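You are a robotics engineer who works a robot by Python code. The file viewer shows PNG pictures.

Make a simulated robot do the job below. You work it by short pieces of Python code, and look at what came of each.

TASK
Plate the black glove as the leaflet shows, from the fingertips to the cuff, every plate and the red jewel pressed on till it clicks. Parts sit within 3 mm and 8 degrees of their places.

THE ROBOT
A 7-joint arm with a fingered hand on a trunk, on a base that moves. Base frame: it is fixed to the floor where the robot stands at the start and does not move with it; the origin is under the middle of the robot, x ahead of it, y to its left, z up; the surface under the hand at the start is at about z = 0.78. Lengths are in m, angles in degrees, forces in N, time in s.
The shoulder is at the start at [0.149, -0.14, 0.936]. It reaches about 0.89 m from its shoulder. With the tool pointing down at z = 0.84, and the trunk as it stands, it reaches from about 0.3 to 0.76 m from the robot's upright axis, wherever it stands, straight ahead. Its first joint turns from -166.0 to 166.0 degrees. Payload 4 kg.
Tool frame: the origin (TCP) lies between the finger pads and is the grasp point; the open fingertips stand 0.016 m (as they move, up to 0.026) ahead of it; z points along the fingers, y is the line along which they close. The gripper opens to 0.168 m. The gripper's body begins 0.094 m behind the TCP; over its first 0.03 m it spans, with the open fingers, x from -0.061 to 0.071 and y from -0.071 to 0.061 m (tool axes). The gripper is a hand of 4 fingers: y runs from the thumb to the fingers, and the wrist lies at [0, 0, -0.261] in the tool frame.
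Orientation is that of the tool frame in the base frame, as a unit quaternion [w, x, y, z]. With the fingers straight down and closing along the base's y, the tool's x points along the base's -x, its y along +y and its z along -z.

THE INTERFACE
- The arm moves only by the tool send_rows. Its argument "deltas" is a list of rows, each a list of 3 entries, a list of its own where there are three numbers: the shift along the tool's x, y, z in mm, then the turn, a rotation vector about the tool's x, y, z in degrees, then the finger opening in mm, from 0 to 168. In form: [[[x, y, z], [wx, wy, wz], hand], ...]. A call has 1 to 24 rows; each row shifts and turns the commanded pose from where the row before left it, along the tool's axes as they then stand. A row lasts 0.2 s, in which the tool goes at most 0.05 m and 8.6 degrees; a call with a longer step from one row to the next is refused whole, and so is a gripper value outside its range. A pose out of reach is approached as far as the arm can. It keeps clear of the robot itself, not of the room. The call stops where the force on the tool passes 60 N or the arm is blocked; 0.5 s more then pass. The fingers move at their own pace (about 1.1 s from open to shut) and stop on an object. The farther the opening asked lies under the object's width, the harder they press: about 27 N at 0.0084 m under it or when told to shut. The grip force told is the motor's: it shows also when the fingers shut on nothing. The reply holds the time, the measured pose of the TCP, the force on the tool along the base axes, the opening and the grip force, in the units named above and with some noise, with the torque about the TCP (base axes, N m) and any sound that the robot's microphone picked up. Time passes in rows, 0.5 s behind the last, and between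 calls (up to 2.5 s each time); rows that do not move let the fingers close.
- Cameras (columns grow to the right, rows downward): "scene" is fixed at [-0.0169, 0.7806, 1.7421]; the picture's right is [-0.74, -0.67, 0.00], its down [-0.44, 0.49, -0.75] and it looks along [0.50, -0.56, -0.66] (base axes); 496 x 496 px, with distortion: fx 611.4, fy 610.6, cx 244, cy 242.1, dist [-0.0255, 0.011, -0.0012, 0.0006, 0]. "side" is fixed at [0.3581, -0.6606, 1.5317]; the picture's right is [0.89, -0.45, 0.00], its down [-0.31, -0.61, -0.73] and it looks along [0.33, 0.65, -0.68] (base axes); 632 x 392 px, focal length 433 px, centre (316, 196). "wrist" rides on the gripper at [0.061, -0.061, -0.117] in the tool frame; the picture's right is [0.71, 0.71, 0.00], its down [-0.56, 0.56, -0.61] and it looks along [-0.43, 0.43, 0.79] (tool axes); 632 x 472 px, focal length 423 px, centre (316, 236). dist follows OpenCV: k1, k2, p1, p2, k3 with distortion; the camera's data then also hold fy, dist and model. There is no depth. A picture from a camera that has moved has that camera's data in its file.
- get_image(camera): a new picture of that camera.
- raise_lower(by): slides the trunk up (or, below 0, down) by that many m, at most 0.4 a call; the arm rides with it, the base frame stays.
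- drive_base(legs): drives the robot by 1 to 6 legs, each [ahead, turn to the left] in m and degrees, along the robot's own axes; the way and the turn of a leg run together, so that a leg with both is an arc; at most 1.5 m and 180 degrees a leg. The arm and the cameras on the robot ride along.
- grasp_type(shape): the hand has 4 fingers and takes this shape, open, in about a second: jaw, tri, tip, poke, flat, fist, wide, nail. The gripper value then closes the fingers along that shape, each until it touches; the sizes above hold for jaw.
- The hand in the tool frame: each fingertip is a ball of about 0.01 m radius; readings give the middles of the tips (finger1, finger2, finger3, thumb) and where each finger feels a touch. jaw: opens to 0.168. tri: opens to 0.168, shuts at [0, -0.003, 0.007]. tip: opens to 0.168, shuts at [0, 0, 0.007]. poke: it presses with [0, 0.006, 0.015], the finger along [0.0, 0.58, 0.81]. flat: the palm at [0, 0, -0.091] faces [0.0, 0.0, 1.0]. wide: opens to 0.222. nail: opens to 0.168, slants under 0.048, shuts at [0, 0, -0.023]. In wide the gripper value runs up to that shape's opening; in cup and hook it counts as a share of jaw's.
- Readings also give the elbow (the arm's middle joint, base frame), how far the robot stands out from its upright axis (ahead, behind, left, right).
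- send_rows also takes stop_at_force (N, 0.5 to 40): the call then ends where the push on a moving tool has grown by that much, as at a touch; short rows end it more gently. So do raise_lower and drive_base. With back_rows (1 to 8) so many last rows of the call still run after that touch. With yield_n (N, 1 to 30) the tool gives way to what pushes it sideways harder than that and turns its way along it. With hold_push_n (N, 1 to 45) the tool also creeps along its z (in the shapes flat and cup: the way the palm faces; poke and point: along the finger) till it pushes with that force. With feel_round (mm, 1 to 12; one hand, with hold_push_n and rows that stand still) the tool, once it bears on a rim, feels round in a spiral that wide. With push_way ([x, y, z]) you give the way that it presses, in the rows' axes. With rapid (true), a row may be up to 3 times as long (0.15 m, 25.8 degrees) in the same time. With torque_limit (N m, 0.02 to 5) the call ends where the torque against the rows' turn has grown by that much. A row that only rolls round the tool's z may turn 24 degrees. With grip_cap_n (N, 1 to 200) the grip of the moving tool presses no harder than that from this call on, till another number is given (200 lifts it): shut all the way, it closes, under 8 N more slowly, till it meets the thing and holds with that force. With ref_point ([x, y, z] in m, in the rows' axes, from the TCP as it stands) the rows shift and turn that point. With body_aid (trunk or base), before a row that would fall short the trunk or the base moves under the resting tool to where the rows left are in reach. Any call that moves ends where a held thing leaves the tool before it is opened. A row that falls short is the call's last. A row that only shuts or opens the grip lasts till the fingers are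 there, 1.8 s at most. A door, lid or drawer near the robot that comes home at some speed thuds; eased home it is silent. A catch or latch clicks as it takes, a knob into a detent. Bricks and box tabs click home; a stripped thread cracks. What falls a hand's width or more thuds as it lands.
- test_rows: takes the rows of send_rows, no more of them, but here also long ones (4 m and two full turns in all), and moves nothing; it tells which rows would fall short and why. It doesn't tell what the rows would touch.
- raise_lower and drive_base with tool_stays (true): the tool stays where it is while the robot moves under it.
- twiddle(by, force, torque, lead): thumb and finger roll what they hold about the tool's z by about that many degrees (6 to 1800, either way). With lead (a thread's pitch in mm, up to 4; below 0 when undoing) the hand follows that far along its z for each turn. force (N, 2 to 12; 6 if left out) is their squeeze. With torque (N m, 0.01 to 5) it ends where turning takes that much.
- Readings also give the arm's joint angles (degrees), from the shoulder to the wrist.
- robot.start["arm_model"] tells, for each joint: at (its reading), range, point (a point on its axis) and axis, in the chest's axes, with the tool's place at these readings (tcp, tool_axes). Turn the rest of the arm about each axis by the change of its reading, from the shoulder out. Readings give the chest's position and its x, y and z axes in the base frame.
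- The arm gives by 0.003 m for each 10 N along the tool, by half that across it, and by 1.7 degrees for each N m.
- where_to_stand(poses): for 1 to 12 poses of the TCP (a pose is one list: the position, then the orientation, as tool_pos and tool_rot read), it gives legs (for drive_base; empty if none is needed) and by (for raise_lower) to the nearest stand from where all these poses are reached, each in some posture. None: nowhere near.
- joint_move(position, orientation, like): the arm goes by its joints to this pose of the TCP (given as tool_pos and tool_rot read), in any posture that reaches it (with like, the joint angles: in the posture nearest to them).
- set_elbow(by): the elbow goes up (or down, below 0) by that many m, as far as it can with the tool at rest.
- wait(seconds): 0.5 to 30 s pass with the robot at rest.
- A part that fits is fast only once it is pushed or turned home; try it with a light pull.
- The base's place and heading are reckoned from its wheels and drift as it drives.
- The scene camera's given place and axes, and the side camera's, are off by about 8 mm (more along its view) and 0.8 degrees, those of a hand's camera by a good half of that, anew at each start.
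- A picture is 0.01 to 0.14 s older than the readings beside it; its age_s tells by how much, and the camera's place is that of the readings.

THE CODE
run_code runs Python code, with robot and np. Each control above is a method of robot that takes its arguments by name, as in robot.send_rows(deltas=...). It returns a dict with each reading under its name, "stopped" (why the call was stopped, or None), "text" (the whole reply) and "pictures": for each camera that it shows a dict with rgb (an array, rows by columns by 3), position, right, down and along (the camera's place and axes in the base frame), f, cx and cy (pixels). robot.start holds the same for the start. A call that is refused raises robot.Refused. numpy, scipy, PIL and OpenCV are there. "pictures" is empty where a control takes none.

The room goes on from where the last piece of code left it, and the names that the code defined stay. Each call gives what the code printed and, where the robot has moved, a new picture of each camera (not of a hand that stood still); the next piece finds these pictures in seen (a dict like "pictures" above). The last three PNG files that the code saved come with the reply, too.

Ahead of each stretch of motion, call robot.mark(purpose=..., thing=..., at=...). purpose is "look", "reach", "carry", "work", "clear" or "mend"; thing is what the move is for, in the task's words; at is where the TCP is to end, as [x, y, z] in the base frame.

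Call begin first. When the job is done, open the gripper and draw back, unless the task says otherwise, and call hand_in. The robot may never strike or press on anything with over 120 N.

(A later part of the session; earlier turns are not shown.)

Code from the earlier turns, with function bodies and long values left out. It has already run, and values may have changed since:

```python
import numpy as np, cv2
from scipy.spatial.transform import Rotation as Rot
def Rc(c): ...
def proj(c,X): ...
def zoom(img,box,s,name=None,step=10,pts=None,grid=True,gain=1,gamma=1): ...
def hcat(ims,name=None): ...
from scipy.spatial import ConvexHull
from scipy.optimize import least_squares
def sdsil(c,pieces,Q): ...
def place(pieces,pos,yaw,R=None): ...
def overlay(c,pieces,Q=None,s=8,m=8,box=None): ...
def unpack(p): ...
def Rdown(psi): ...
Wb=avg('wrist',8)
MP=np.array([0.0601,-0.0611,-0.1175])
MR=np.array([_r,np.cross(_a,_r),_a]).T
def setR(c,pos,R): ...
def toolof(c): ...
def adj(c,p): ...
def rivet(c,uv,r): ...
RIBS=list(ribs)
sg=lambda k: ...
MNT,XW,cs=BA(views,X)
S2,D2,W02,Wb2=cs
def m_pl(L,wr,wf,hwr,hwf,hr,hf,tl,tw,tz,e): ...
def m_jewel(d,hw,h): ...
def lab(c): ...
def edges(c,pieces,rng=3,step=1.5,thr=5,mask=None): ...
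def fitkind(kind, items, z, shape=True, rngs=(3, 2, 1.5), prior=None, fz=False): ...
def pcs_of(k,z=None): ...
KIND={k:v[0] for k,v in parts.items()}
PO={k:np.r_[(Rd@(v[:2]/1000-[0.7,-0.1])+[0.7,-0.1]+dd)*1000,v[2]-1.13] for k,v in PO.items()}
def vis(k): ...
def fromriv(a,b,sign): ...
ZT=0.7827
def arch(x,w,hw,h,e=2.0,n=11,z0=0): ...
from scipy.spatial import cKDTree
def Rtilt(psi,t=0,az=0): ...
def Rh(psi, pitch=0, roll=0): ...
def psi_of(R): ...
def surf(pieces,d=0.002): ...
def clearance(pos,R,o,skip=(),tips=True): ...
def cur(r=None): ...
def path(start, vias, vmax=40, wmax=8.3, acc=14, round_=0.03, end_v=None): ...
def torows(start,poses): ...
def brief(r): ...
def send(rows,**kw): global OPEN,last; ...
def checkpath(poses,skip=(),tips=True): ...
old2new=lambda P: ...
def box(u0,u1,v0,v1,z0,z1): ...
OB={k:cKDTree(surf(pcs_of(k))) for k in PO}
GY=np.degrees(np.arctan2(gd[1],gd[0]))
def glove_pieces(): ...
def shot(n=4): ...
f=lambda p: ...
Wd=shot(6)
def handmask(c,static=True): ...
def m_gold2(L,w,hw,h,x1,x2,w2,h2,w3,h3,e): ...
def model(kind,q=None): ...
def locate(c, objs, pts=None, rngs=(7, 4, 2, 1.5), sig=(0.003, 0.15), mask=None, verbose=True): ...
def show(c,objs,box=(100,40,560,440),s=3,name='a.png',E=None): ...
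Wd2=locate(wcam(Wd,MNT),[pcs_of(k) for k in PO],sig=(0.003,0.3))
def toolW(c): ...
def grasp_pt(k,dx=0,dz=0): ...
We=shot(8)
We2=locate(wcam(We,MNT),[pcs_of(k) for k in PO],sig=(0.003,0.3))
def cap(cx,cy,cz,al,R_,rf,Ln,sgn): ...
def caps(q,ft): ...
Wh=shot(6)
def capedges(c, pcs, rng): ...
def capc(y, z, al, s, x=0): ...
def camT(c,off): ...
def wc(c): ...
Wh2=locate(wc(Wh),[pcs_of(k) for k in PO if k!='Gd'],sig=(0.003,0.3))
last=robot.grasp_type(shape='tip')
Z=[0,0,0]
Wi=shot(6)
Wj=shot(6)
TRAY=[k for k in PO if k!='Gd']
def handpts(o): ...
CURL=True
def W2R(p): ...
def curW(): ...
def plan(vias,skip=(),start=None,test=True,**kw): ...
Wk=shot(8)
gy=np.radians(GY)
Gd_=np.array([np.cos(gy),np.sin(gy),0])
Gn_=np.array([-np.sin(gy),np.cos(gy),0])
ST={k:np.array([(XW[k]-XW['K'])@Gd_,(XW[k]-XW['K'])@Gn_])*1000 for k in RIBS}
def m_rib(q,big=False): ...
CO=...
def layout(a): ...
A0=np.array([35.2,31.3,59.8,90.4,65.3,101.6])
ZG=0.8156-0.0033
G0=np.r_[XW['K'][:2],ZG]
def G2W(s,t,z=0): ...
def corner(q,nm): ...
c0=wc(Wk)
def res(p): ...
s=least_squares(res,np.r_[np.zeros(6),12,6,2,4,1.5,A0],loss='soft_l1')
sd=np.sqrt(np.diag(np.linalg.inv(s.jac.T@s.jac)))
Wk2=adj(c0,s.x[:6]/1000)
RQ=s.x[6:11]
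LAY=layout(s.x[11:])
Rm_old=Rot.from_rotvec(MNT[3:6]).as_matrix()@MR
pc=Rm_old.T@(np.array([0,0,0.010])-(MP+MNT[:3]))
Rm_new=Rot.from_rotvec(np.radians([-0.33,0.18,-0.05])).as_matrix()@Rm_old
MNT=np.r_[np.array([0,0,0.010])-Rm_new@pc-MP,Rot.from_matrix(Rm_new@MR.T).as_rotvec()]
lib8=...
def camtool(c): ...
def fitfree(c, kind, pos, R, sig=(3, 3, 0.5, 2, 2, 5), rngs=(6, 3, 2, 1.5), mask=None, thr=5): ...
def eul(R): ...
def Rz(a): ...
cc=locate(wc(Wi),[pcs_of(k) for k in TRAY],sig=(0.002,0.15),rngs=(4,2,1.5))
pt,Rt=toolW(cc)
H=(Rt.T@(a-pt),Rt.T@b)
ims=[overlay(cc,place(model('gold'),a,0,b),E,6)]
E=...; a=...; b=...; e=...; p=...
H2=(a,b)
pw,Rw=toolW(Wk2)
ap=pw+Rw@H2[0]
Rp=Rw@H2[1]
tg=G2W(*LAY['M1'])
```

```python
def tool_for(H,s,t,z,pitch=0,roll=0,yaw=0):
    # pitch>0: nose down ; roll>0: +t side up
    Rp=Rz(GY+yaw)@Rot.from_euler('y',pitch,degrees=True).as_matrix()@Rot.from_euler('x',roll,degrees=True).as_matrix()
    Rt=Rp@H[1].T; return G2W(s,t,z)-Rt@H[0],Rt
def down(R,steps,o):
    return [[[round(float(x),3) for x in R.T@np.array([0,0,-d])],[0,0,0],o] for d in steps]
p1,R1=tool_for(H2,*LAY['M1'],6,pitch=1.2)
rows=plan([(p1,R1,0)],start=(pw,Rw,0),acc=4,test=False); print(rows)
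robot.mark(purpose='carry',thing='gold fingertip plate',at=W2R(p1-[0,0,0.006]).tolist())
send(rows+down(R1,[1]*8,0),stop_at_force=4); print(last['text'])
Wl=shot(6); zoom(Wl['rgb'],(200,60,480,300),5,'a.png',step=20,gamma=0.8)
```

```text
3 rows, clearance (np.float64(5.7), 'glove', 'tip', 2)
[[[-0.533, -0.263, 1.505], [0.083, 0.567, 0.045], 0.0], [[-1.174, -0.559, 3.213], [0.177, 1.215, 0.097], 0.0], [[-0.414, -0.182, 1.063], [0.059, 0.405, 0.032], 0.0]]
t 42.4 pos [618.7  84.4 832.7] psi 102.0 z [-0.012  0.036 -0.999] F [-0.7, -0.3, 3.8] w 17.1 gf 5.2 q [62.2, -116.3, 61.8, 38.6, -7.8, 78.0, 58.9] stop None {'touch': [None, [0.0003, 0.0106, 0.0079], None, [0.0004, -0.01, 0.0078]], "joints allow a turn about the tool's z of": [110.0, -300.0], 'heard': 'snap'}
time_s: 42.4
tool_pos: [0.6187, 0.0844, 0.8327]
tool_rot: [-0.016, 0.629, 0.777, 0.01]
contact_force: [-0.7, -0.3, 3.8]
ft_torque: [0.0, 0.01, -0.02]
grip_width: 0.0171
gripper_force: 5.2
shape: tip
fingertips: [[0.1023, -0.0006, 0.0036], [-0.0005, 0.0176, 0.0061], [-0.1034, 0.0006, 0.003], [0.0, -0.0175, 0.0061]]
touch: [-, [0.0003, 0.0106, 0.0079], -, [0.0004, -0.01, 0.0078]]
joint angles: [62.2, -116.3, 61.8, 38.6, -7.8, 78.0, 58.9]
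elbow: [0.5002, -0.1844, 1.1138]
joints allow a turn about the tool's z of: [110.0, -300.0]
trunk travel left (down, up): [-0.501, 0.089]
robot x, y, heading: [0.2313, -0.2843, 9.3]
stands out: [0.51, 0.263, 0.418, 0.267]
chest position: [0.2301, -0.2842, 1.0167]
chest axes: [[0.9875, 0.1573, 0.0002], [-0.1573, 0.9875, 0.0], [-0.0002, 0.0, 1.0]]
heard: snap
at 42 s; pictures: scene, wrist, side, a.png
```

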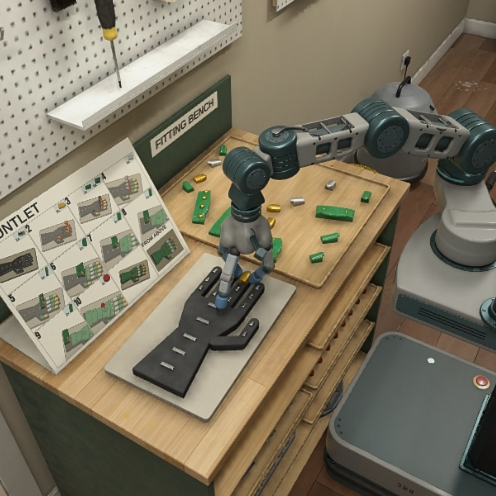

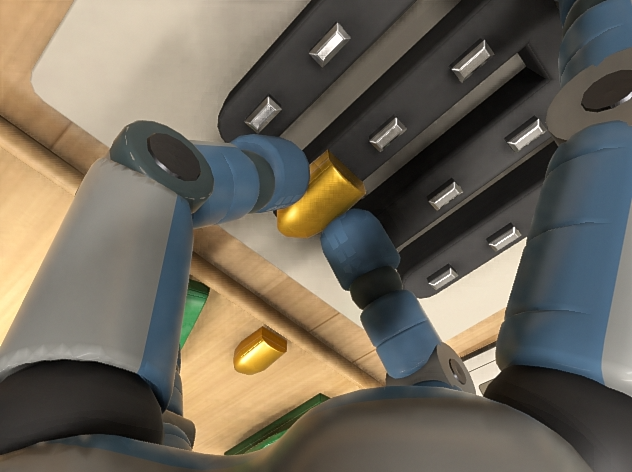

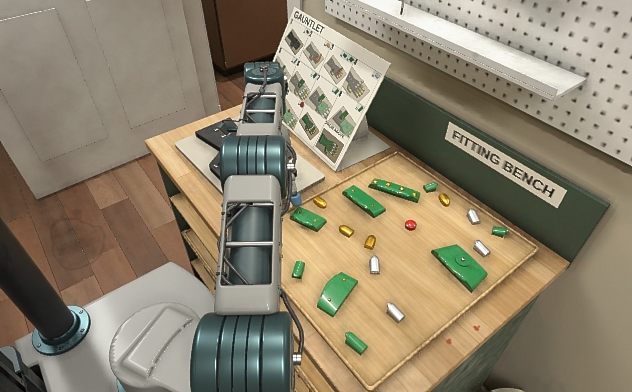

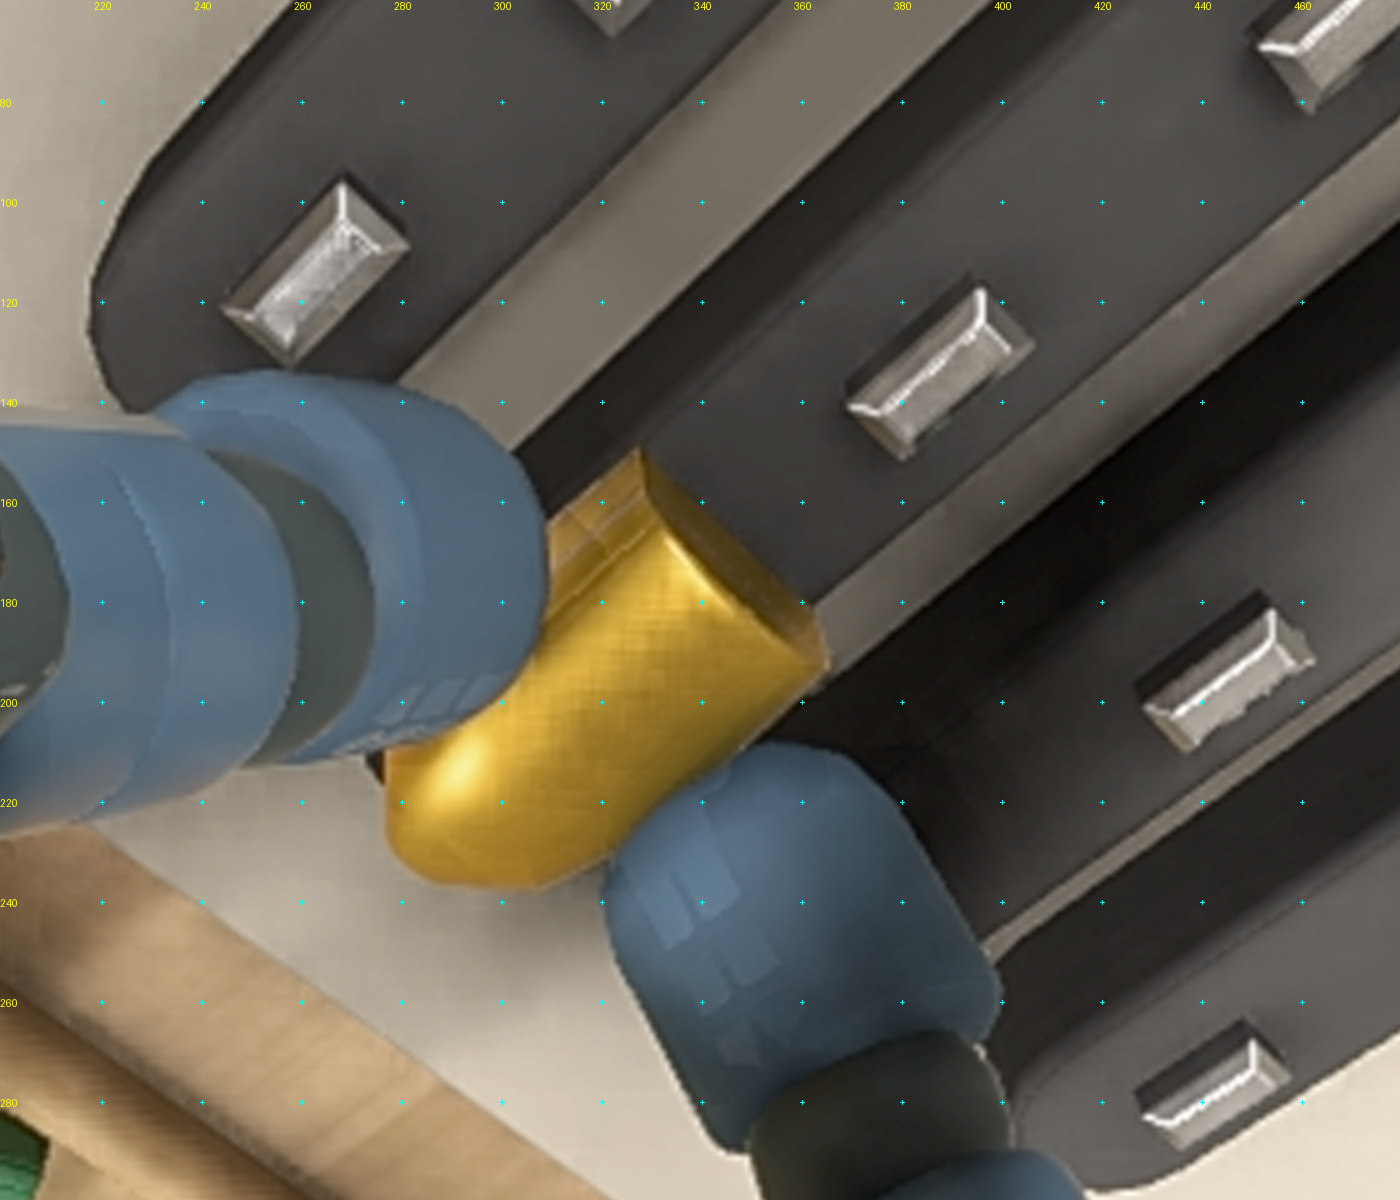

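```python
LAY.update(T1=(-5.0,-90.1),T2=(-35.6,-90.1),K=(0,0),B=(-45,0),C1=(-93.8,0),C2=(-132.9,0),C3=(-172.1,0))
DONE={}  # seat -> kind
def rib_pcs(k): return place(m_rib(RQ,k[0] in'KBC'),G2W(*LAY[k]),GY)
def seat_pcs(k,kind=None): return place(model(kind or DONE[k]),G2W(*LAY[k]),GY)
def bright(c,k,mask):
    return None
def locglove(c,extra=(),hide=(),rngs=(6,3,2,1.5),mask=None,held=None,sig=(0.003,0.25)):
    c0=c if c.get('ok') else wc(c); mask=handmask(c0) if mask is None else mask
    if held is not None:
        m=np.zeros(mask.shape,np.uint8)
        for p in held: u=proj(camtool(c),p); cv2.fillConvexPoly(m,u[ConvexHull(u).vertices].astype(np.int32),1)
        mask=mask|(cv2.dilate(m,np.ones((9,9),np.uint8))>0)
    objs=[rib_pcs(k) for k in LAY if k not in DONE and k not in hide]+list(extra)
    return locate(c0,objs,rngs=rngs,mask=mask,sig=sig)
def report(cc,pos,R,seat):
    d=pos-G2W(*LAY[seat]); print(seat,'s,t,z',(np.array([d@Gd_,d@Gn_,d[2]])*1000).round(2),'yaw,pitch,roll',eul(Rz(GY).T@R))
dW=np.array([0.5,0,5.0])/1000
hp=place(model('gold'),H2[0],0,H2[1])
c1=locglove(Wk,hide=('M1','R1'),held=hp); print((c1['position']-Wk2['position'])*1000, (toolW(c1)[0]-toolW(Wk2)[0])*1000)
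c2=locglove(Wl,hide=('M1','R1'),held=hp); show(c2,c2['objs'],(200,0,600,320),3.5,'a.png',c2['E'])
a,b,E,p,e=fitfree(c2,'gold',G2W(*LAY['M1']),Rz(GY),sig=(2,2,1,1,1,3),rngs=(4,2,1.5)); report(c2,a,b,'M1'); overlay(c2,place(model('gold'),a,0,b),E,6).save('b.png')
pw,Rw=toolW(c2); report(c2,pw+Rw@H2[0],Rw@H2[1],'M1'); print(cur()[0]-pw)
```

```text
located: shift [ 2.61  0.69 -0.38] [-0.56  0.7   0.09] n 237 med 0.71
[ 1.4045  1.5634 -0.9838] [ 0.0061  0.2265 -1.309 ]
located: shift [ 6.87 -3.89  2.96] [ 1.57  2.49 -0.06] n 236 med 0.91
M1 s,t,z [-0.3  -0.7  -0.48] yaw,pitch,roll [-0.36  0.49 -0.03]
M1 s,t,z [-0.95 -0.92 -0.54] yaw,pitch,roll [-0.21  3.28 -2.32]
[ 0.0001 -0.0009  0.0051]
at 42 s; pictures: a.png, b.png
```

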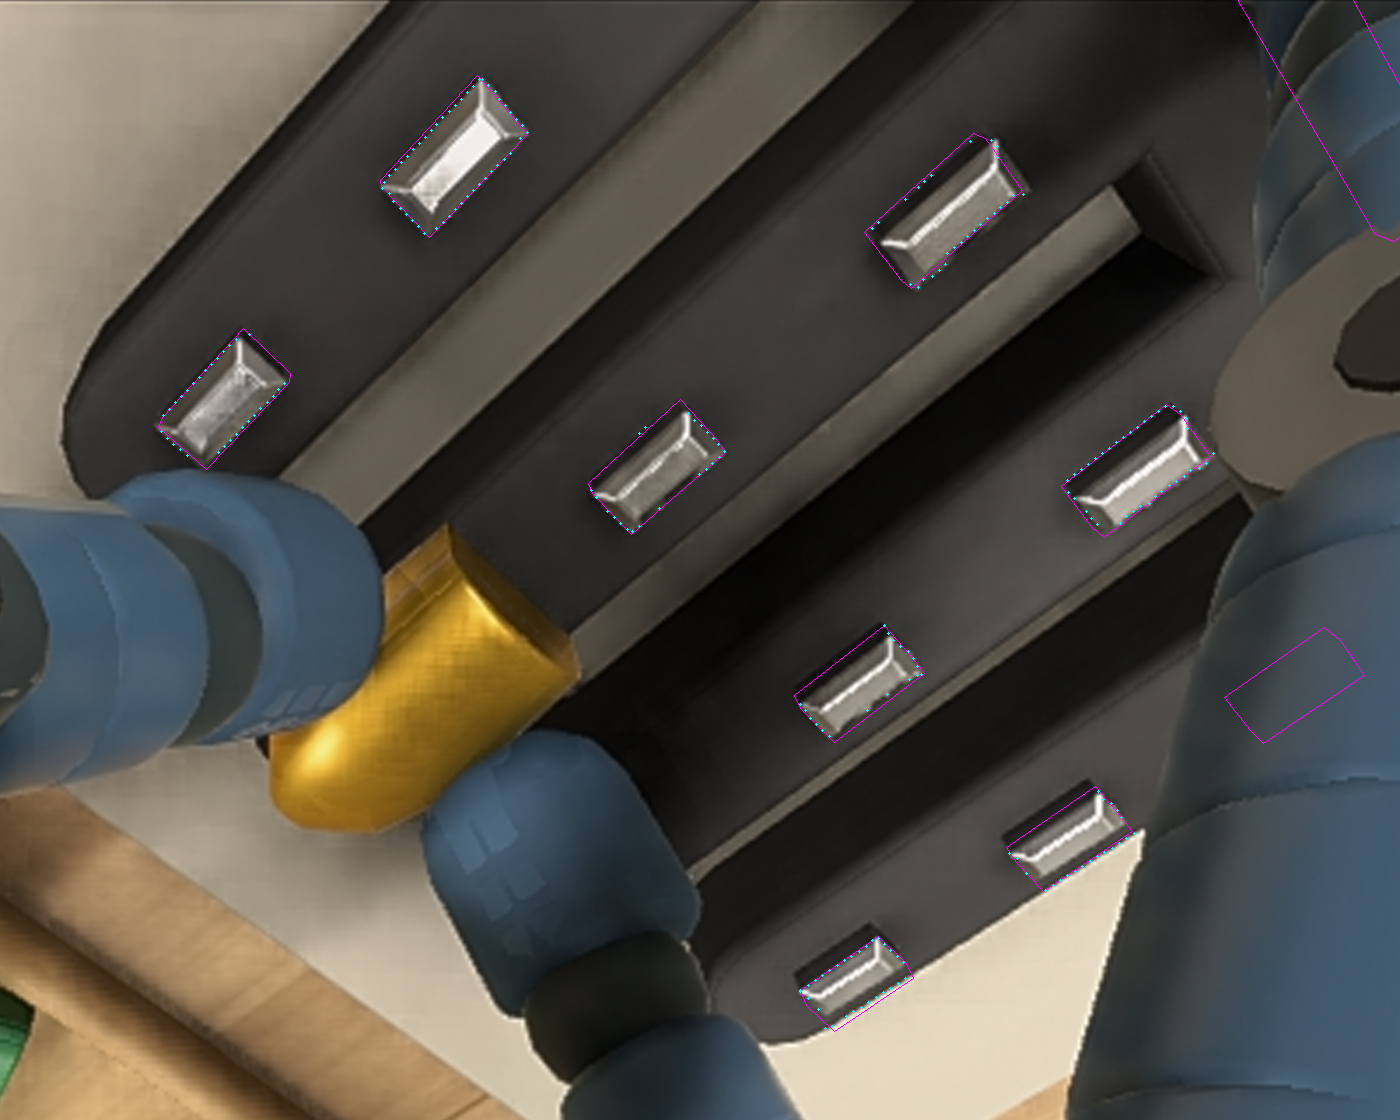

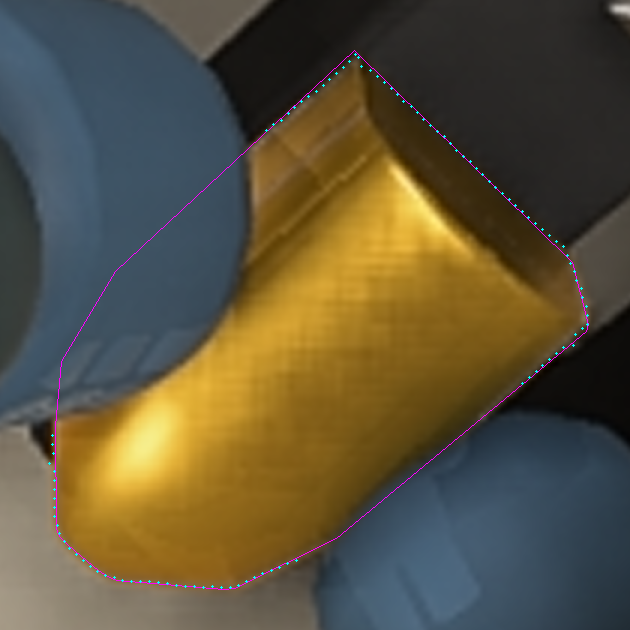

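```python
lib9=r'''
def rob(r,k=1.5): return np.sign(r)*k*np.sqrt(np.log1p((r/k)**2))
def ribtop(k): return [rib_pcs(k)[0][4:]]
def logI(c):
    if c.get('_lid') is not c['rgb']: c['_li']=np.log(c['rgb'].astype(np.float32).mean(2)+12); c['_lid']=c['rgb']
    return c['_li']
def ribedges(c,pcs,rng,mask,step=1.5):
    I=logI(c); H,W=I.shape; u=proj(c,pcs[0]); Vv=u[ConvexHull(u).vertices]; Vv=np.r_[Vv,Vv[:1]]; seg=np.diff(Vv,axis=0); ln=np.linalg.norm(seg,axis=1); cum=np.r_[0,np.cumsum(ln)]
    s=np.arange(0,cum[-1],step); k=np.searchsorted(cum,s,side='right')-1; q=Vv[k]+seg[k]*((s-cum[k])/ln[k])[:,None]; n=np.c_[seg[k,1],-seg[k,0]]/ln[k][:,None]
    ts=np.arange(rng+0.75,-rng-0.76,-0.25); G=q[:,None]+n[:,None]*ts[None,:,None]; Tn=np.c_[-n[:,1],n[:,0]][:,None]
    pr=np.mean([cv2.remap(I,(G+Tn*a)[...,0].astype(np.float32),(G+Tn*a)[...,1].astype(np.float32),cv2.INTER_LINEAR) for a in(-1,0,1)],0)
    g=pr[:,4:]-pr[:,:-4]; tt=ts[2:-2]; out=[]
    for i in range(len(q)):
        if not(3<q[i,0]<W-4 and 3<q[i,1]<H-4) or mask[int(round(q[i,1])),int(round(q[i,0]))]: continue
        gi=g[i]; m=gi.max(); lm=[j for j in range(1,len(gi)-1) if gi[j]>=gi[j-1] and gi[j]>gi[j+1] and gi[j]>max(0.4*m,0.09)]
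        if not lm: continue
        j=lm[0]; a,b=max(0,j-3),min(len(gi),j+4); w=np.clip(gi[a:b]-0.6*gi[j],0,None); out.append(q[i]+n[i]*(w*tt[a:b]).sum()/w.sum())
    return np.array(out).reshape(-1,2)
def inview(c,o,frac=0.2):
    P=np.concatenate(o); Y=(P-c['position'])@Rc(c)
    if Y[:,2].min()<0.03: return False
    u=proj(c,P); H,W=c['rgb'].shape[:2]; return ((u[:,0]>0)&(u[:,0]<W)&(u[:,1]>0)&(u[:,1]<H)).mean()>frac
def polymask(c,pieces,grow=4):
    m=np.zeros(c['rgb'].shape[:2],np.uint8)
    for p in pieces:
        if ((p-c['position'])@Rc(c))[:,2].min()<0.02: continue
        u=proj(c,p).clip(-3000,3000); cv2.fillConvexPoly(m,u[ConvexHull(u,qhull_options='QJ').vertices].astype(np.int32),1)
    if grow>0: m=cv2.dilate(m,cv2.getStructuringElement(cv2.MORPH_ELLIPSE,(2*grow+1,2*grow+1)))
    if grow<0: m=cv2.erode(m,cv2.getStructuringElement(cv2.MORPH_ELLIPSE,(1-2*grow,1-2*grow)))
    return m>0
def locate(c,objs,ribs=(),pts=None,rngs=(6,3,2,1.5),sig=(0.003,0.2),mask=None,verbose=True,coarse=8):
    mask=handmask(c) if mask is None else mask; p=np.zeros(6); lab(c); logI(c)
    objs=[o for o in objs if inview(c,o)]; ribs=[o for o in ribs if inview(c,o)]
    ctr=c['position']+Rc(c)[:,2]*0.17
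    def cam(p):
        R=Rot.from_rotvec(p[3:]).as_matrix(); return setR(c,ctr+R@(c['position']-ctr)+p[:3],R@Rc(c))
    if ribs and coarse:
        I=cv2.GaussianBlur(logI(c),(0,0),1.0); I=I-cv2.GaussianBlur(I,(0,0),8); I[mask]=0; best=[]
        m=polymask(c,[o[0][4:] for o in ribs],0); yy,xx=np.nonzero(m); H,W=m.shape
        for du in range(-coarse,coarse+1):
            for dv in range(-coarse,coarse+1): best.append((I[(yy+dv).clip(0,H-1),(xx+du).clip(0,W-1)].mean(),du,dv))
        _,du,dv=max(best); p[:3]=-(Rc(c)[:,0]*du+Rc(c)[:,1]*dv)*0.17/423
    for it,rng in enumerate(rngs):
        cc=cam(p); E=[]
        dist=[np.linalg.norm(np.concatenate(o).mean(0)-cc['position']) for o in objs+ribs]; ms=[polymask(cc,o,3) for o in objs]
        for i,o in enumerate(objs+ribs):
            mk=mask.copy()
            for j,m_ in enumerate(ms):
                if j!=i and (i<len(objs) or dist[j]<dist[i]): mk|=m_
            E.append(edges(cc,o,rng,step=2.5,mask=mk) if i<len(objs) else ribedges(cc,o,min(rng,4),mk))
        def res(p):
            cc=cam(p); r=[p[:3]/sig[0]*3,p[3:]/np.radians(sig[1])*3]
            for o,e in zip(objs+ribs,E):
                if len(e): r.append(rob(sdsil(cc,o,e)/max(0.5,rng/4)))
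            for X_,uv,s_ in (pts or []): r.append((proj(cc,X_)-uv)/s_*3)
            return np.concatenate(r)
        s=least_squares(res,p,x_scale=0.001,max_nfev=8); p=s.x
    if verbose: print('located: shift',(p[:3]*1000).round(2),np.degrees(p[3:]).round(2),'n',sum(len(e) for e in E),'med',np.median(abs(s.fun[6:])).round(2))
    cc=cam(p); cc['mask']=mask; cc['E']=E; cc['objs']=objs+ribs; return cc
def locglove(c,extra=(),hide=(),held=None,mask=None,**kw):
    c0=wc(c); mask=handmask(c0) if mask is None else mask
    if held is not None: mask=mask|polymask(camtool(c),held,5)
    return locate(c0,[seat_pcs(k) for k in DONE if k not in hide]+list(extra),[ribtop(k) for k in LAY if k not in DONE and k not in hide],mask=mask,**kw)
'''
open('lib9.py','w').write(lib9); exec(lib9)
c1=locglove(Wk,hide=('M1','R1'),held=hp); print('vs hand-picked',(toolW(c1)[0]-toolW(Wk2)[0])*1000,np.degrees(Rot.from_matrix(Rc(c1)@Rc(Wk2).T).as_rotvec()))
c2=locglove(Wl,hide=('M1','R1'),held=hp); show(c2,c2['objs'],(200,0,600,320),3.5,'a.png',c2['E'])
a,b,E,p,e=fitfree(c2,'gold',G2W(*LAY['M1']),Rz(GY),sig=(2,2,1,1,1,3),rngs=(4,2,1.5)); report(c2,a,b,'M1')
pw,Rw=toolW(c2); report(c2,pw+Rw@H2[0],Rw@H2[1],'M1'); print(cur()[0]-pw)
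```

```text
located: shift [ 1.21 -0.59  0.55] [0.1  0.04 0.01] n 509 med 0.32
vs hand-picked [0.0238 0.0089 0.0845] [ 0.0076  0.0177 -0.0443]
located: shift [ 1.4  -0.17 -0.95] [0.08 0.06 0.07] n 514 med 0.31
M1 s,t,z [-0.17 -0.27  0.02] yaw,pitch,roll [-0.02 -0.19  0.05]
M1 s,t,z [-0.65 -0.19 -0.33] yaw,pitch,roll [ 0.01  1.32 -0.24]
[-0.     -0.0012  0.0049]
at 42 s; pictures: a.png
```

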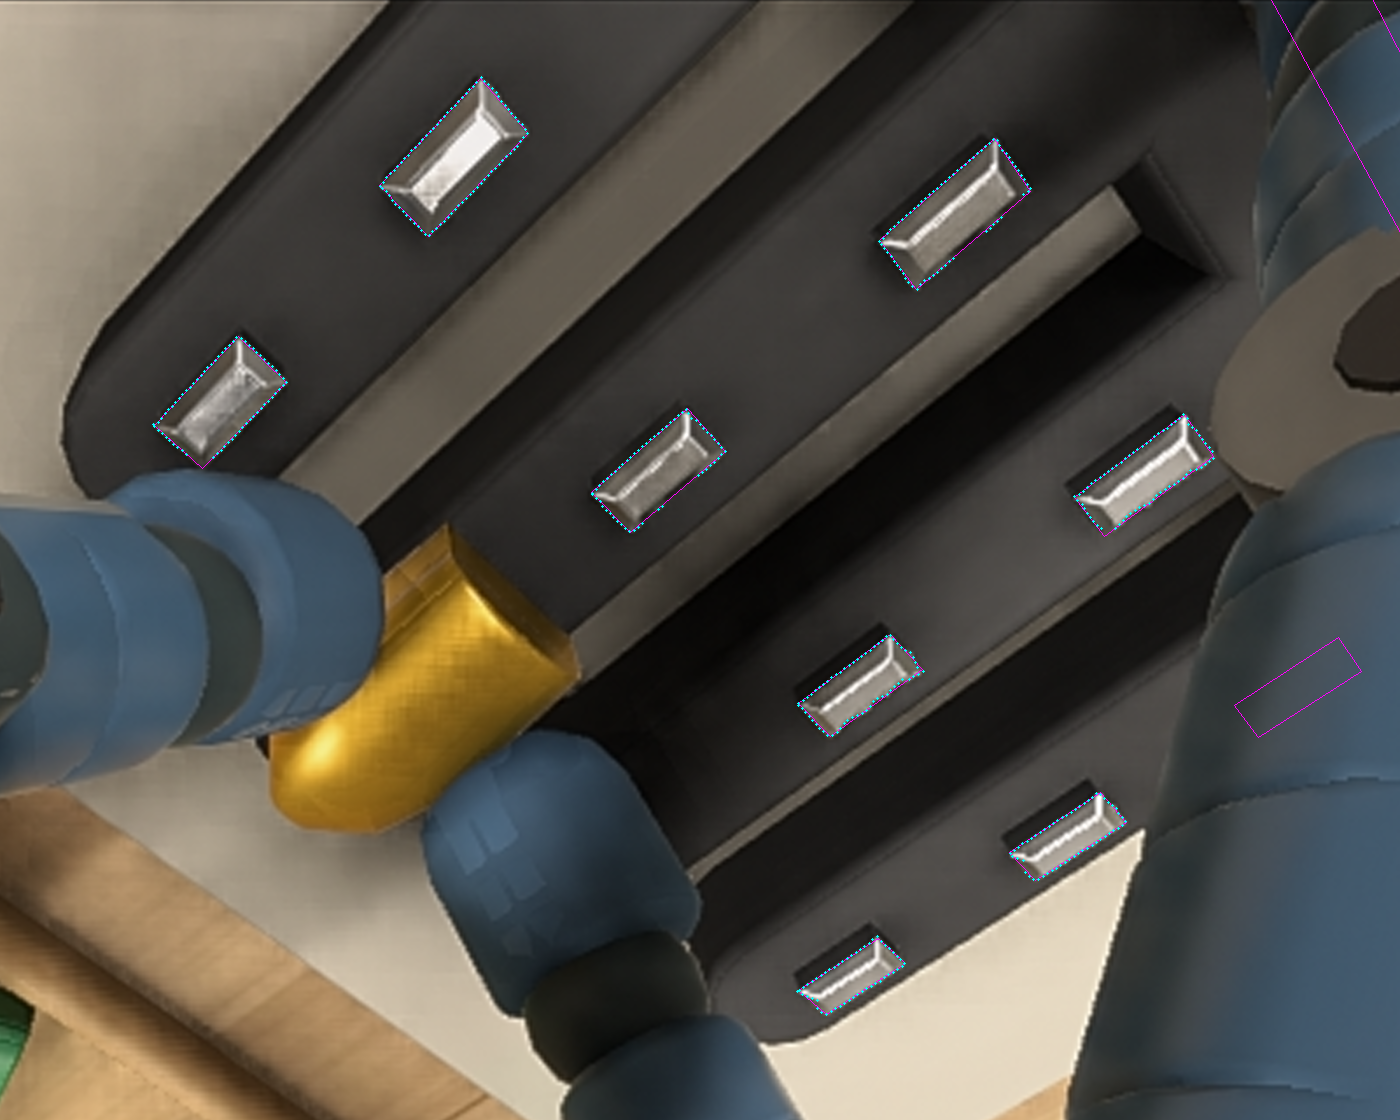

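```python
robot.mark(purpose='work',thing='gold fingertip plate',at=(cur()[0]+[0,0,0.002]).tolist())
send(down(cur()[1],[-1.5,-1.5,-1,0,0],0)); print(last['fingertips'])
Wm=shot(4); c2=locglove(Wm,hide=('M1','R1'),held=hp)
a,b,E,p,e=fitfree(c2,'gold',G2W(*LAY['M1']),Rz(GY),sig=(2,2,2,1,1,3),rngs=(5,3,1.5)); report(c2,a,b,'M1')
pw,Rw=toolW(c2); report(c2,pw+Rw@H2[0],Rw@H2[1],'M1')
```

```text
t 43.4 pos [618.9  84.1 835. ] psi 101.9 z [-0.015  0.033 -0.999] F [0.1, 0.4, -1.1] w 17.0 gf 5.2 q [62.0, -116.1, 61.5, 38.8, -8.1, 78.2, 59.2] stop None {'mean force': [-0.35, 0.49, -0.99], 'touch': [None, [-0.0001, 0.0101, 0.0084], None, [-0.0006, -0.0101, 0.0102]], "joints allow a turn about the tool's z of": [110.0, -300.0]}
[[0.1023, -0.0006, 0.0036], [-0.0005, 0.0176, 0.0061], [-0.1034, 0.0006, 0.003], [-0.0001, -0.0154, 0.0061]]
located: shift [ 0.82 -0.61 -0.7 ] [0.11 0.09 0.  ] n 511 med 0.38
M1 s,t,z [-0.44 -0.42  0.47] yaw,pitch,roll [-0.31  0.59 -0.21]
M1 s,t,z [-0.48 -0.25  1.74] yaw,pitch,roll [-0.04  1.24 -0.28]
at 43 s; pictures: scene, wrist, side
```

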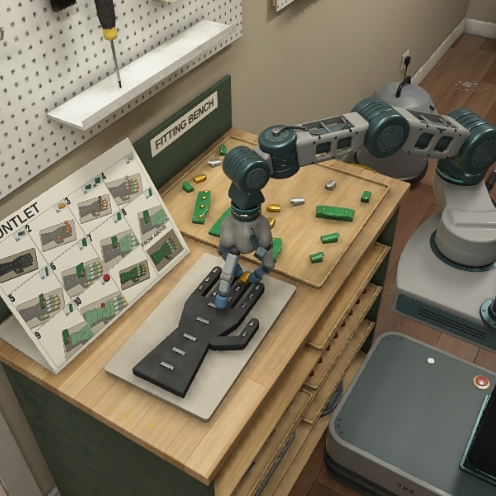

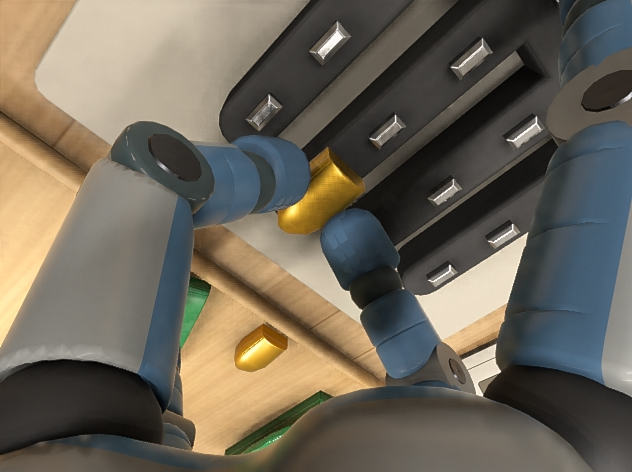

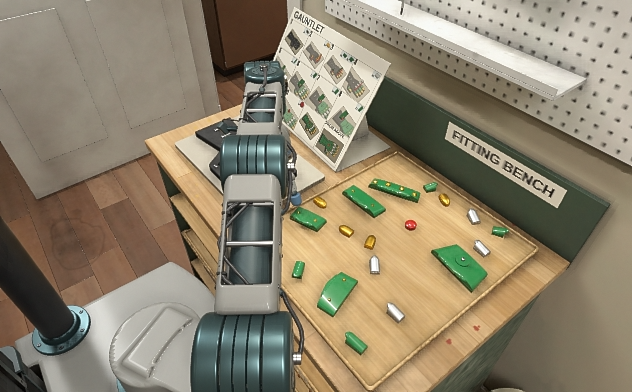

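```python
def seated(seat,kind):
    DONE[seat]=kind; OB['on'+seat]=cKDTree(surf(seat_pcs(seat)))
seated('M1','gold')
OB['ribs']=cKDTree(np.concatenate([surf(rib_pcs(k)) for k in LAY]))
ZTIP=0.0157
def grasp_pt(k,dx=0,dz=0,dy=0):
    a=np.radians(PO[k][2]); return np.r_[PO[k][:2]/1000+dx/1000*np.array([np.cos(a),np.sin(a)])+dy/1000*np.array([-np.sin(a),np.cos(a)]),ZT+ZTIP+dz/1000]
def handpts(o):
    L=[]; y=o/2+11
    def seg(a,b,ra,rb,n,tag):
        for t in np.linspace(0,1,n): L.append((*(np.array(a)*(1-t)+np.array(b)*t),ra*(1-t)+rb*t,tag))
    for s in(1,-1):
        seg((0,s*y,4.2),(0,s*(y+8),-8),11.5,12,3,0); seg((0,s*(y+14),-16),(0,s*max(y+28,52),-42),12,14,3,1); seg((0,s*max(y+28,52),-42),(0,s*45,-105),14,17,4,1)
        seg((s*122.5,0,-15),(s*50,0,-105),11.5,16,9,2)
        if CURL>=1: seg((s*119,0,-11),(s*114,0,-7),11.5,11.5,2,2)
        if CURL>=2: seg((s*108,0,-3),(s*102,0,1),11.5,11.5,2,2)
    seg((0,0,-135),(0,0,-150),62,55,2,3); seg((0,0,-170),(0,0,-261),42,55,4,3); seg((61,-61,-117),(70,-70,-135),24,24,2,4)
    return np.array(L)
fmt=lambda L:[(float(a),b,c) for a,b,c in L]
CURL=1
for k in('Ga','Gb','Gc','Ge'):
    print(k,'cross',fmt(clearance(grasp_pt(k),Rh(PO[k][2]+180),31,skip=(k,))[:3])); print(k,'length',fmt(clearance(grasp_pt(k),Rh(PO[k][2]+90),45,skip=(k,))[:3]))
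print(fmt(clearance(grasp_pt('Gc'),Rh(PO['Gc'][2]+180,2),31,skip=('Gc',))[:3]))
def leave(to_p,to_R,o,o1=None,up=0.03,extra=(),hi=None,skip=(),**kw):
    # open, rise, and travel to the next hover
    p0,R0=curW(); o1=o1 or o; hi=hi or max(p0[2]+up,to_p[2]+0.012)
    a=psi_of(R0)%360; b=kw.pop('psi',psi_of(to_R)%360); mid=lambda f:Rh(a+(b-a)*f)
    v=[(p0+[0,0,up*0.75],R0,o1),(np.r_[(p0*0.85+to_p*0.15)[:2],hi],mid(0.15),o)]+list(extra or [(np.r_[(p0*0.5+to_p*0.5)[:2],hi],mid(0.5),o),(np.r_[(p0*0.12+to_p*0.88)[:2],(hi+to_p[2])/2+0.005],mid(0.88),o)])+[(to_p,to_R,o)]
    rows=plan(v,start=(p0,R0,o1),skip=skip,round_=0.015,**kw); return [[Z,Z,o1]]+rows
CURL=0; k='Gc'; tg=grasp_pt(k,-0.5,20)
rows=leave(tg,Rh(PO[k][2]+180,2),31,skip=('onM1','glove','ribs'))
robot.mark(purpose='reach',thing='gold fingertip plate',at=W2R(grasp_pt(k)).tolist())
send(rows)
```

```text
Ga cross [(-9.4, 'glove', 'idle'), (-7.3, 'ribs', 'idle'), (1.9, 'Gb', 'idle')]
Ga length [(9.6, 'cC', 'idle'), (11.2, 'tray', 'idle'), (18.5, 'cA', 'idle')]
Gb cross [(3.5, 'cA', 'idle'), (11.2, 'tray', 'idle'), (18.6, 'Ga', 'idle')]
Gb length [(-1.9, 'cC', 'idle'), (6.3, 'cA', 'tip'), (7.7, 'Gc', 'tip')]
Gc cross [(-0.6, 'cB', 'idle'), (2.2, 'cC', 'idle'), (6.2, 'Gb', 'tip')]
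Gc length [(2.1, 'cA', 'idle'), (5.7, 'S1', 'tip'), (11.2, 'tray', 'idle')]
Ge cross [(7.0, 'backboard', 'idle'), (11.2, 'tray', 'idle'), (13.0, 'wall', 'body')]
Ge length [(-18.6, 'backboard', 'camera'), (-2.1, 'gs2', 'tip'), (11.2, 'tray', 'idle')]
[(-1.4, 'cC', 'idle'), (3.3, 'cB', 'idle'), (6.1, 'Gb', 'tip')]
18 rows, clearance (np.float64(16.2), 'Gc', 'tip', 17)
every row is in reach
t 48.5 pos [ 745.  -173.5  823.9] psi 219.3 z [-0.029 -0.021 -0.999] F [0.0, -0.8, -0.6] w 32.7 gf 0.0 q [88.9, -111.9, 51.9, 59.0, 0.8, 70.9, -98.0] stop None {"joints allow a turn about the tool's z of": [270.0, -70.0]}
at 48 s; pictures: scene, wrist, side
```

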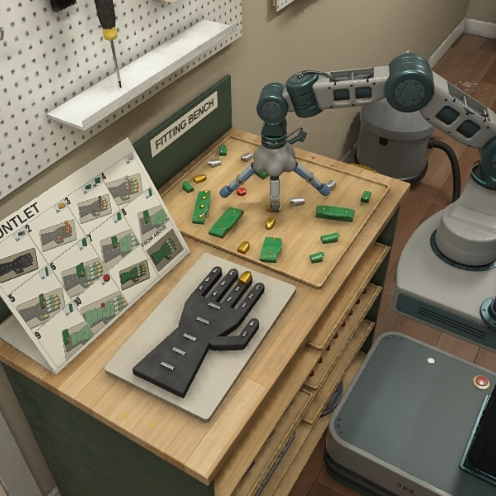

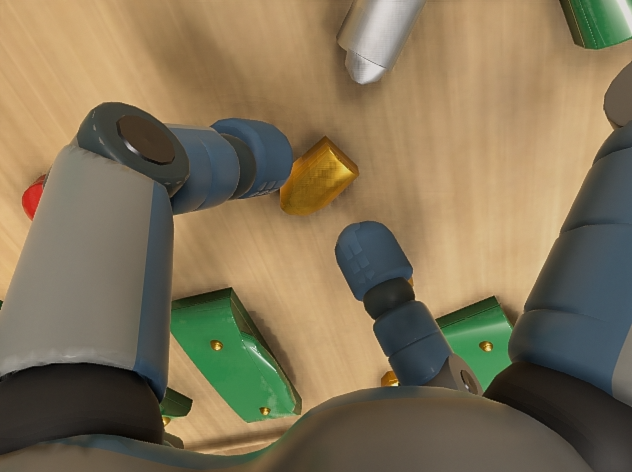

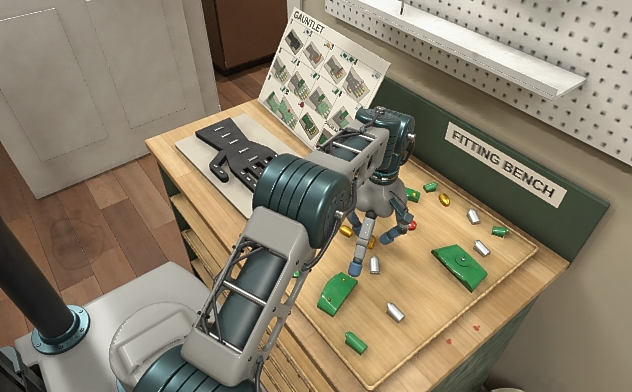

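```python
def loctray(c,k=None,refit=True,**kw):
    cc=locate(wc(c),[pcs_of(j) for j in TRAY],coarse=0,rngs=(8,4,2,1.5),**kw)
    if k and refit:
        a,b,E,p,e=fitfree(cc,KIND[k],np.r_[PO[k][:2]/1000,ZT],Rz(PO[k][2]),sig=(3,3,0.02,0.05,0.05,5),rngs=(4,2,1.5),mask=cc['mask']); print(k,'moved by',p[[0,1,5]].round(2),'err',round(e,2),len(E))
        PO[k]=np.array([a[0]*1000,a[1]*1000,psi_of(b)]); cc['objs']=[pcs_of(j) for j in TRAY]; cc['E']=cc['E']+[E]
    pw,Rw=toolW(cc); print('tool',(pw*1000).round(1),round(psi_of(Rw)%360,1),Rw[:,2].round(3),'dW',((cur()[0]-pw)*1000).round(1))
    return cc,pw,Rw
Wn=shot(6); cc,pw,Rw=loctray(Wn,'Gc'); show(cc,cc['objs'],(0,0,632,472),2,'a.png',cc['E'])
CURL=1
for sk in(-8,-4,0,4,8):
    print(sk,[fmt(clearance(grasp_pt('Gc',-0.5),Rh(PO['Gc'][2]+180+sk,pt),31,skip=('Gc',))[:1]) for pt in(0,1,2,3)])
```

```text
located: shift [ 1.74 -2.53  0.41] [-0.2  -0.08 -0.  ] n 284 med 0.56
Gc moved by [ 0.78  1.43 -0.46] err 0.26 139
tool [ 745.3 -177.2  818.9] 219.2 [-0.024 -0.024 -0.999] dW [-0.3  3.7  5. ]
-8 [[(-3.7, 'cB', 'idle')], [(-1.8, 'cB', 'idle')], [(0.1, 'cB', 'idle')], [(2.1, 'cB', 'idle')]]
-4 [[(-2.4, 'cB', 'idle')], [(-0.5, 'cB', 'idle')], [(1.4, 'cB', 'idle')], [(0.3, 'cC', 'idle')]]
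0 [[(-1.0, 'cB', 'idle')], [(0.3, 'cC', 'idle')], [(-1.5, 'cC', 'idle')], [(-3.3, 'cC', 'idle')]]
4 [[(0.5, 'cC', 'idle')], [(-1.5, 'cC', 'idle')], [(-3.4, 'cC', 'idle')], [(-5.3, 'cC', 'idle')]]
8 [[(-0.9, 'cC', 'idle')], [(-2.8, 'cC', 'idle')], [(-4.8, 'cC', 'idle')], [(-6.7, 'cC', 'idle')]]
at 48 s; pictures: a.png
```

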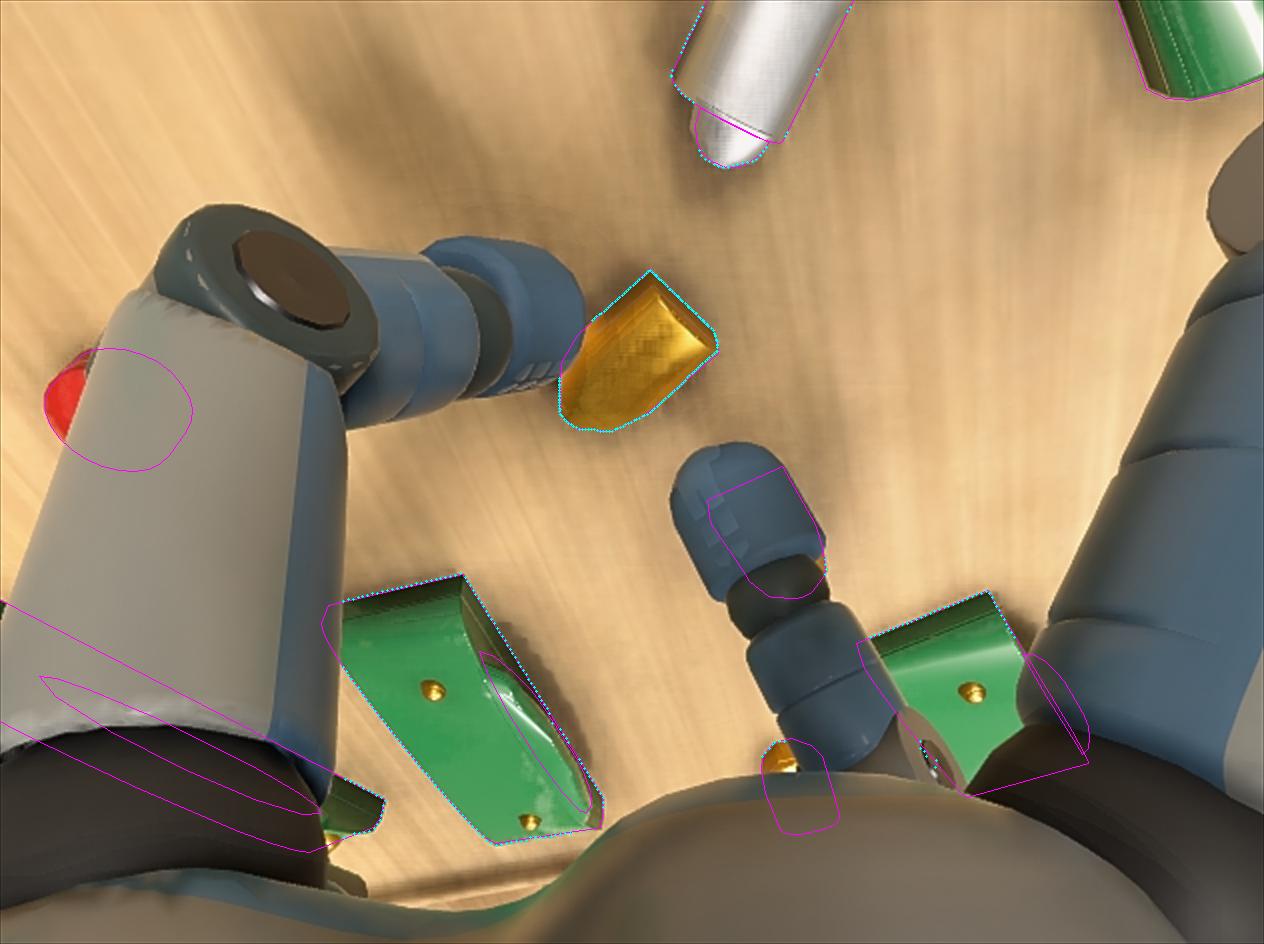

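```python
def pick(k,pw,Rw,R1,o,dx=0,dy=0,dz=0,push=3,cap=5,nshut=3,lift=(2,4,8,10,8),thing=None):
    g=grasp_pt(k,dx,dz+1.0,dy); global Wgrip,Wlift
    rows=plan([(np.r_[g[:2],g[2]+(pw[2]-g[2])*0.55],R1,o),(g,R1,o)],start=(pw,Rw,o),skip=(k,),acc=6,round_=0.004,test=False)
    robot.mark(purpose='reach',thing=thing or NAME[KIND[k]],at=W2R(g).tolist())
    send(rows)
    if last['stopped']: return
    way=[round(float(x),4) for x in R1.T@np.array([0,0,-1.])]
    send([[Z,Z,o]]*3+[[Z,Z,0]]*nshut,hold_push_n=push,grip_cap_n=cap,push_way=way); print(last['fingertips'])
    Wgrip=shot(1)
    if last['stopped']: return
    robot.mark(purpose='carry',thing=thing or NAME[KIND[k]],at=(cur()[0]+[0,0,sum(lift)/1000]).tolist())
    if lift: send(down(R1,[-x for x in lift],0)); print(last['fingertips']); Wlift=shot(4)
def inhand(k,show_=True):
    cc=locate(wc(Wgrip),[pcs_of(j) for j in TRAY if j!=k],coarse=0,rngs=(8,4,2,1.5),sig=(0.002,0.15))
    a,b,E,p,e=fitfree(cc,KIND[k],np.r_[PO[k][:2]/1000,ZT],Rz(PO[k][2]),sig=(3,3,0.05,0.3,0.3,5),rngs=(10,5,2,1.5)); pt,Rt=toolW(cc); H=(Rt.T@(a-pt),Rt.T@b); print('on tray',p.round(2),round(e,2),(H[0]*1000).round(2))
    ims=[overlay(cc,place(model(KIND[k]),a,0,b),E,5)]
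    ct=camtool(Wlift); a,b,E,p,e=fitfree(ct,KIND[k],*H,sig=(1,1,0.3,1.5,2,2),rngs=(4,2,1.5)); print('lifted',p.round(2),round(e,2),(a*1000).round(2)); ims.append(overlay(ct,place(model(KIND[k]),a,0,b),E,5)); hcat(ims,'a.png')
    return a,b
NAME=dict(gold='gold fingertip plate',short='short green finger plate',long='long green finger plate',silver='silver finger plate',Kn='knuckle plate',Bk='back plate',cA='first cuff plate',cB='second cuff plate',cC='third cuff plate',jewel='red jewel')
CURL=0
pick('Gc',pw,Rw,Rh(PO['Gc'][2]+180-3,2),31,dx=-0.5)
H=inhand('Gc')
```

```text
4 rows, clearance (np.float64(5.3), 'Gb', 'tip', 3)
t 49.5 pos [ 746.  -169.5  804.2] psi 215.8 z [-0.032 -0.017 -0.999] F [-0.2, 0.3, -0.5] w 32.7 gf 0.0 q [88.2, -111.2, 54.1, 59.0, -0.6, 68.9, -93.2] stop None {"joints allow a turn about the tool's z of": [260.0, -80.0]}
t 51.3 pos [ 744.5 -169.8  803.6] psi 215.9 z [-0.029 -0.016 -0.999] F [0.7, 1.4, 2.3] w 17.0 gf 5.3 q [88.4, -111.4, 54.0, 59.4, -0.6, 68.6, -93.3] stop None {'mean force': [0.66, -0.43, 3.26], 'touch': [None, [-0.002, 0.0113, 0.01], None, [0.0002, -0.0101, 0.0079]], "joints allow a turn about the tool's z of": [260.0, -80.0]}
[[0.12, -0.0002, -0.009], [-0.0002, 0.0169, 0.0067], [-0.1197, 0.0003, -0.0081], [-0.0005, -0.0168, 0.006]]
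t 52.8 pos [ 745.2 -170.5  834.3] psi 215.8 z [-0.032 -0.017 -0.999] F [0.1, 0.9, -0.9] w 14.6 gf 4.9 q [87.1, -110.2, 50.6, 59.3, -0.7, 72.1, -93.0] stop None {'touch': [None, [-0.0013, 0.0104, 0.0091], None, [0.0003, -0.009, 0.0091]], "joints allow a turn about the tool's z of": [260.0, -80.0]}
[[0.1017, 0.0002, 0.0031], [-0.0002, 0.0169, 0.0067], [-0.1015, 0.0001, 0.0023], [0.0002, -0.0156, 0.0075]]
located: shift [ 1.17 -1.92  0.34] [-0.02 -0.06  0.04] n 256 med 0.44
on tray [-0.52  1.01 -0.    0.01 -0.03 -0.81] 0.16 [-0.16  0.35 15.87]
lifted [ 0.19  0.56 -0.89  0.33 -1.47 -0.29] 0.19 [-0.36  0.91 16.76]
at 53 s; pictures: scene, wrist, side, a.png
```

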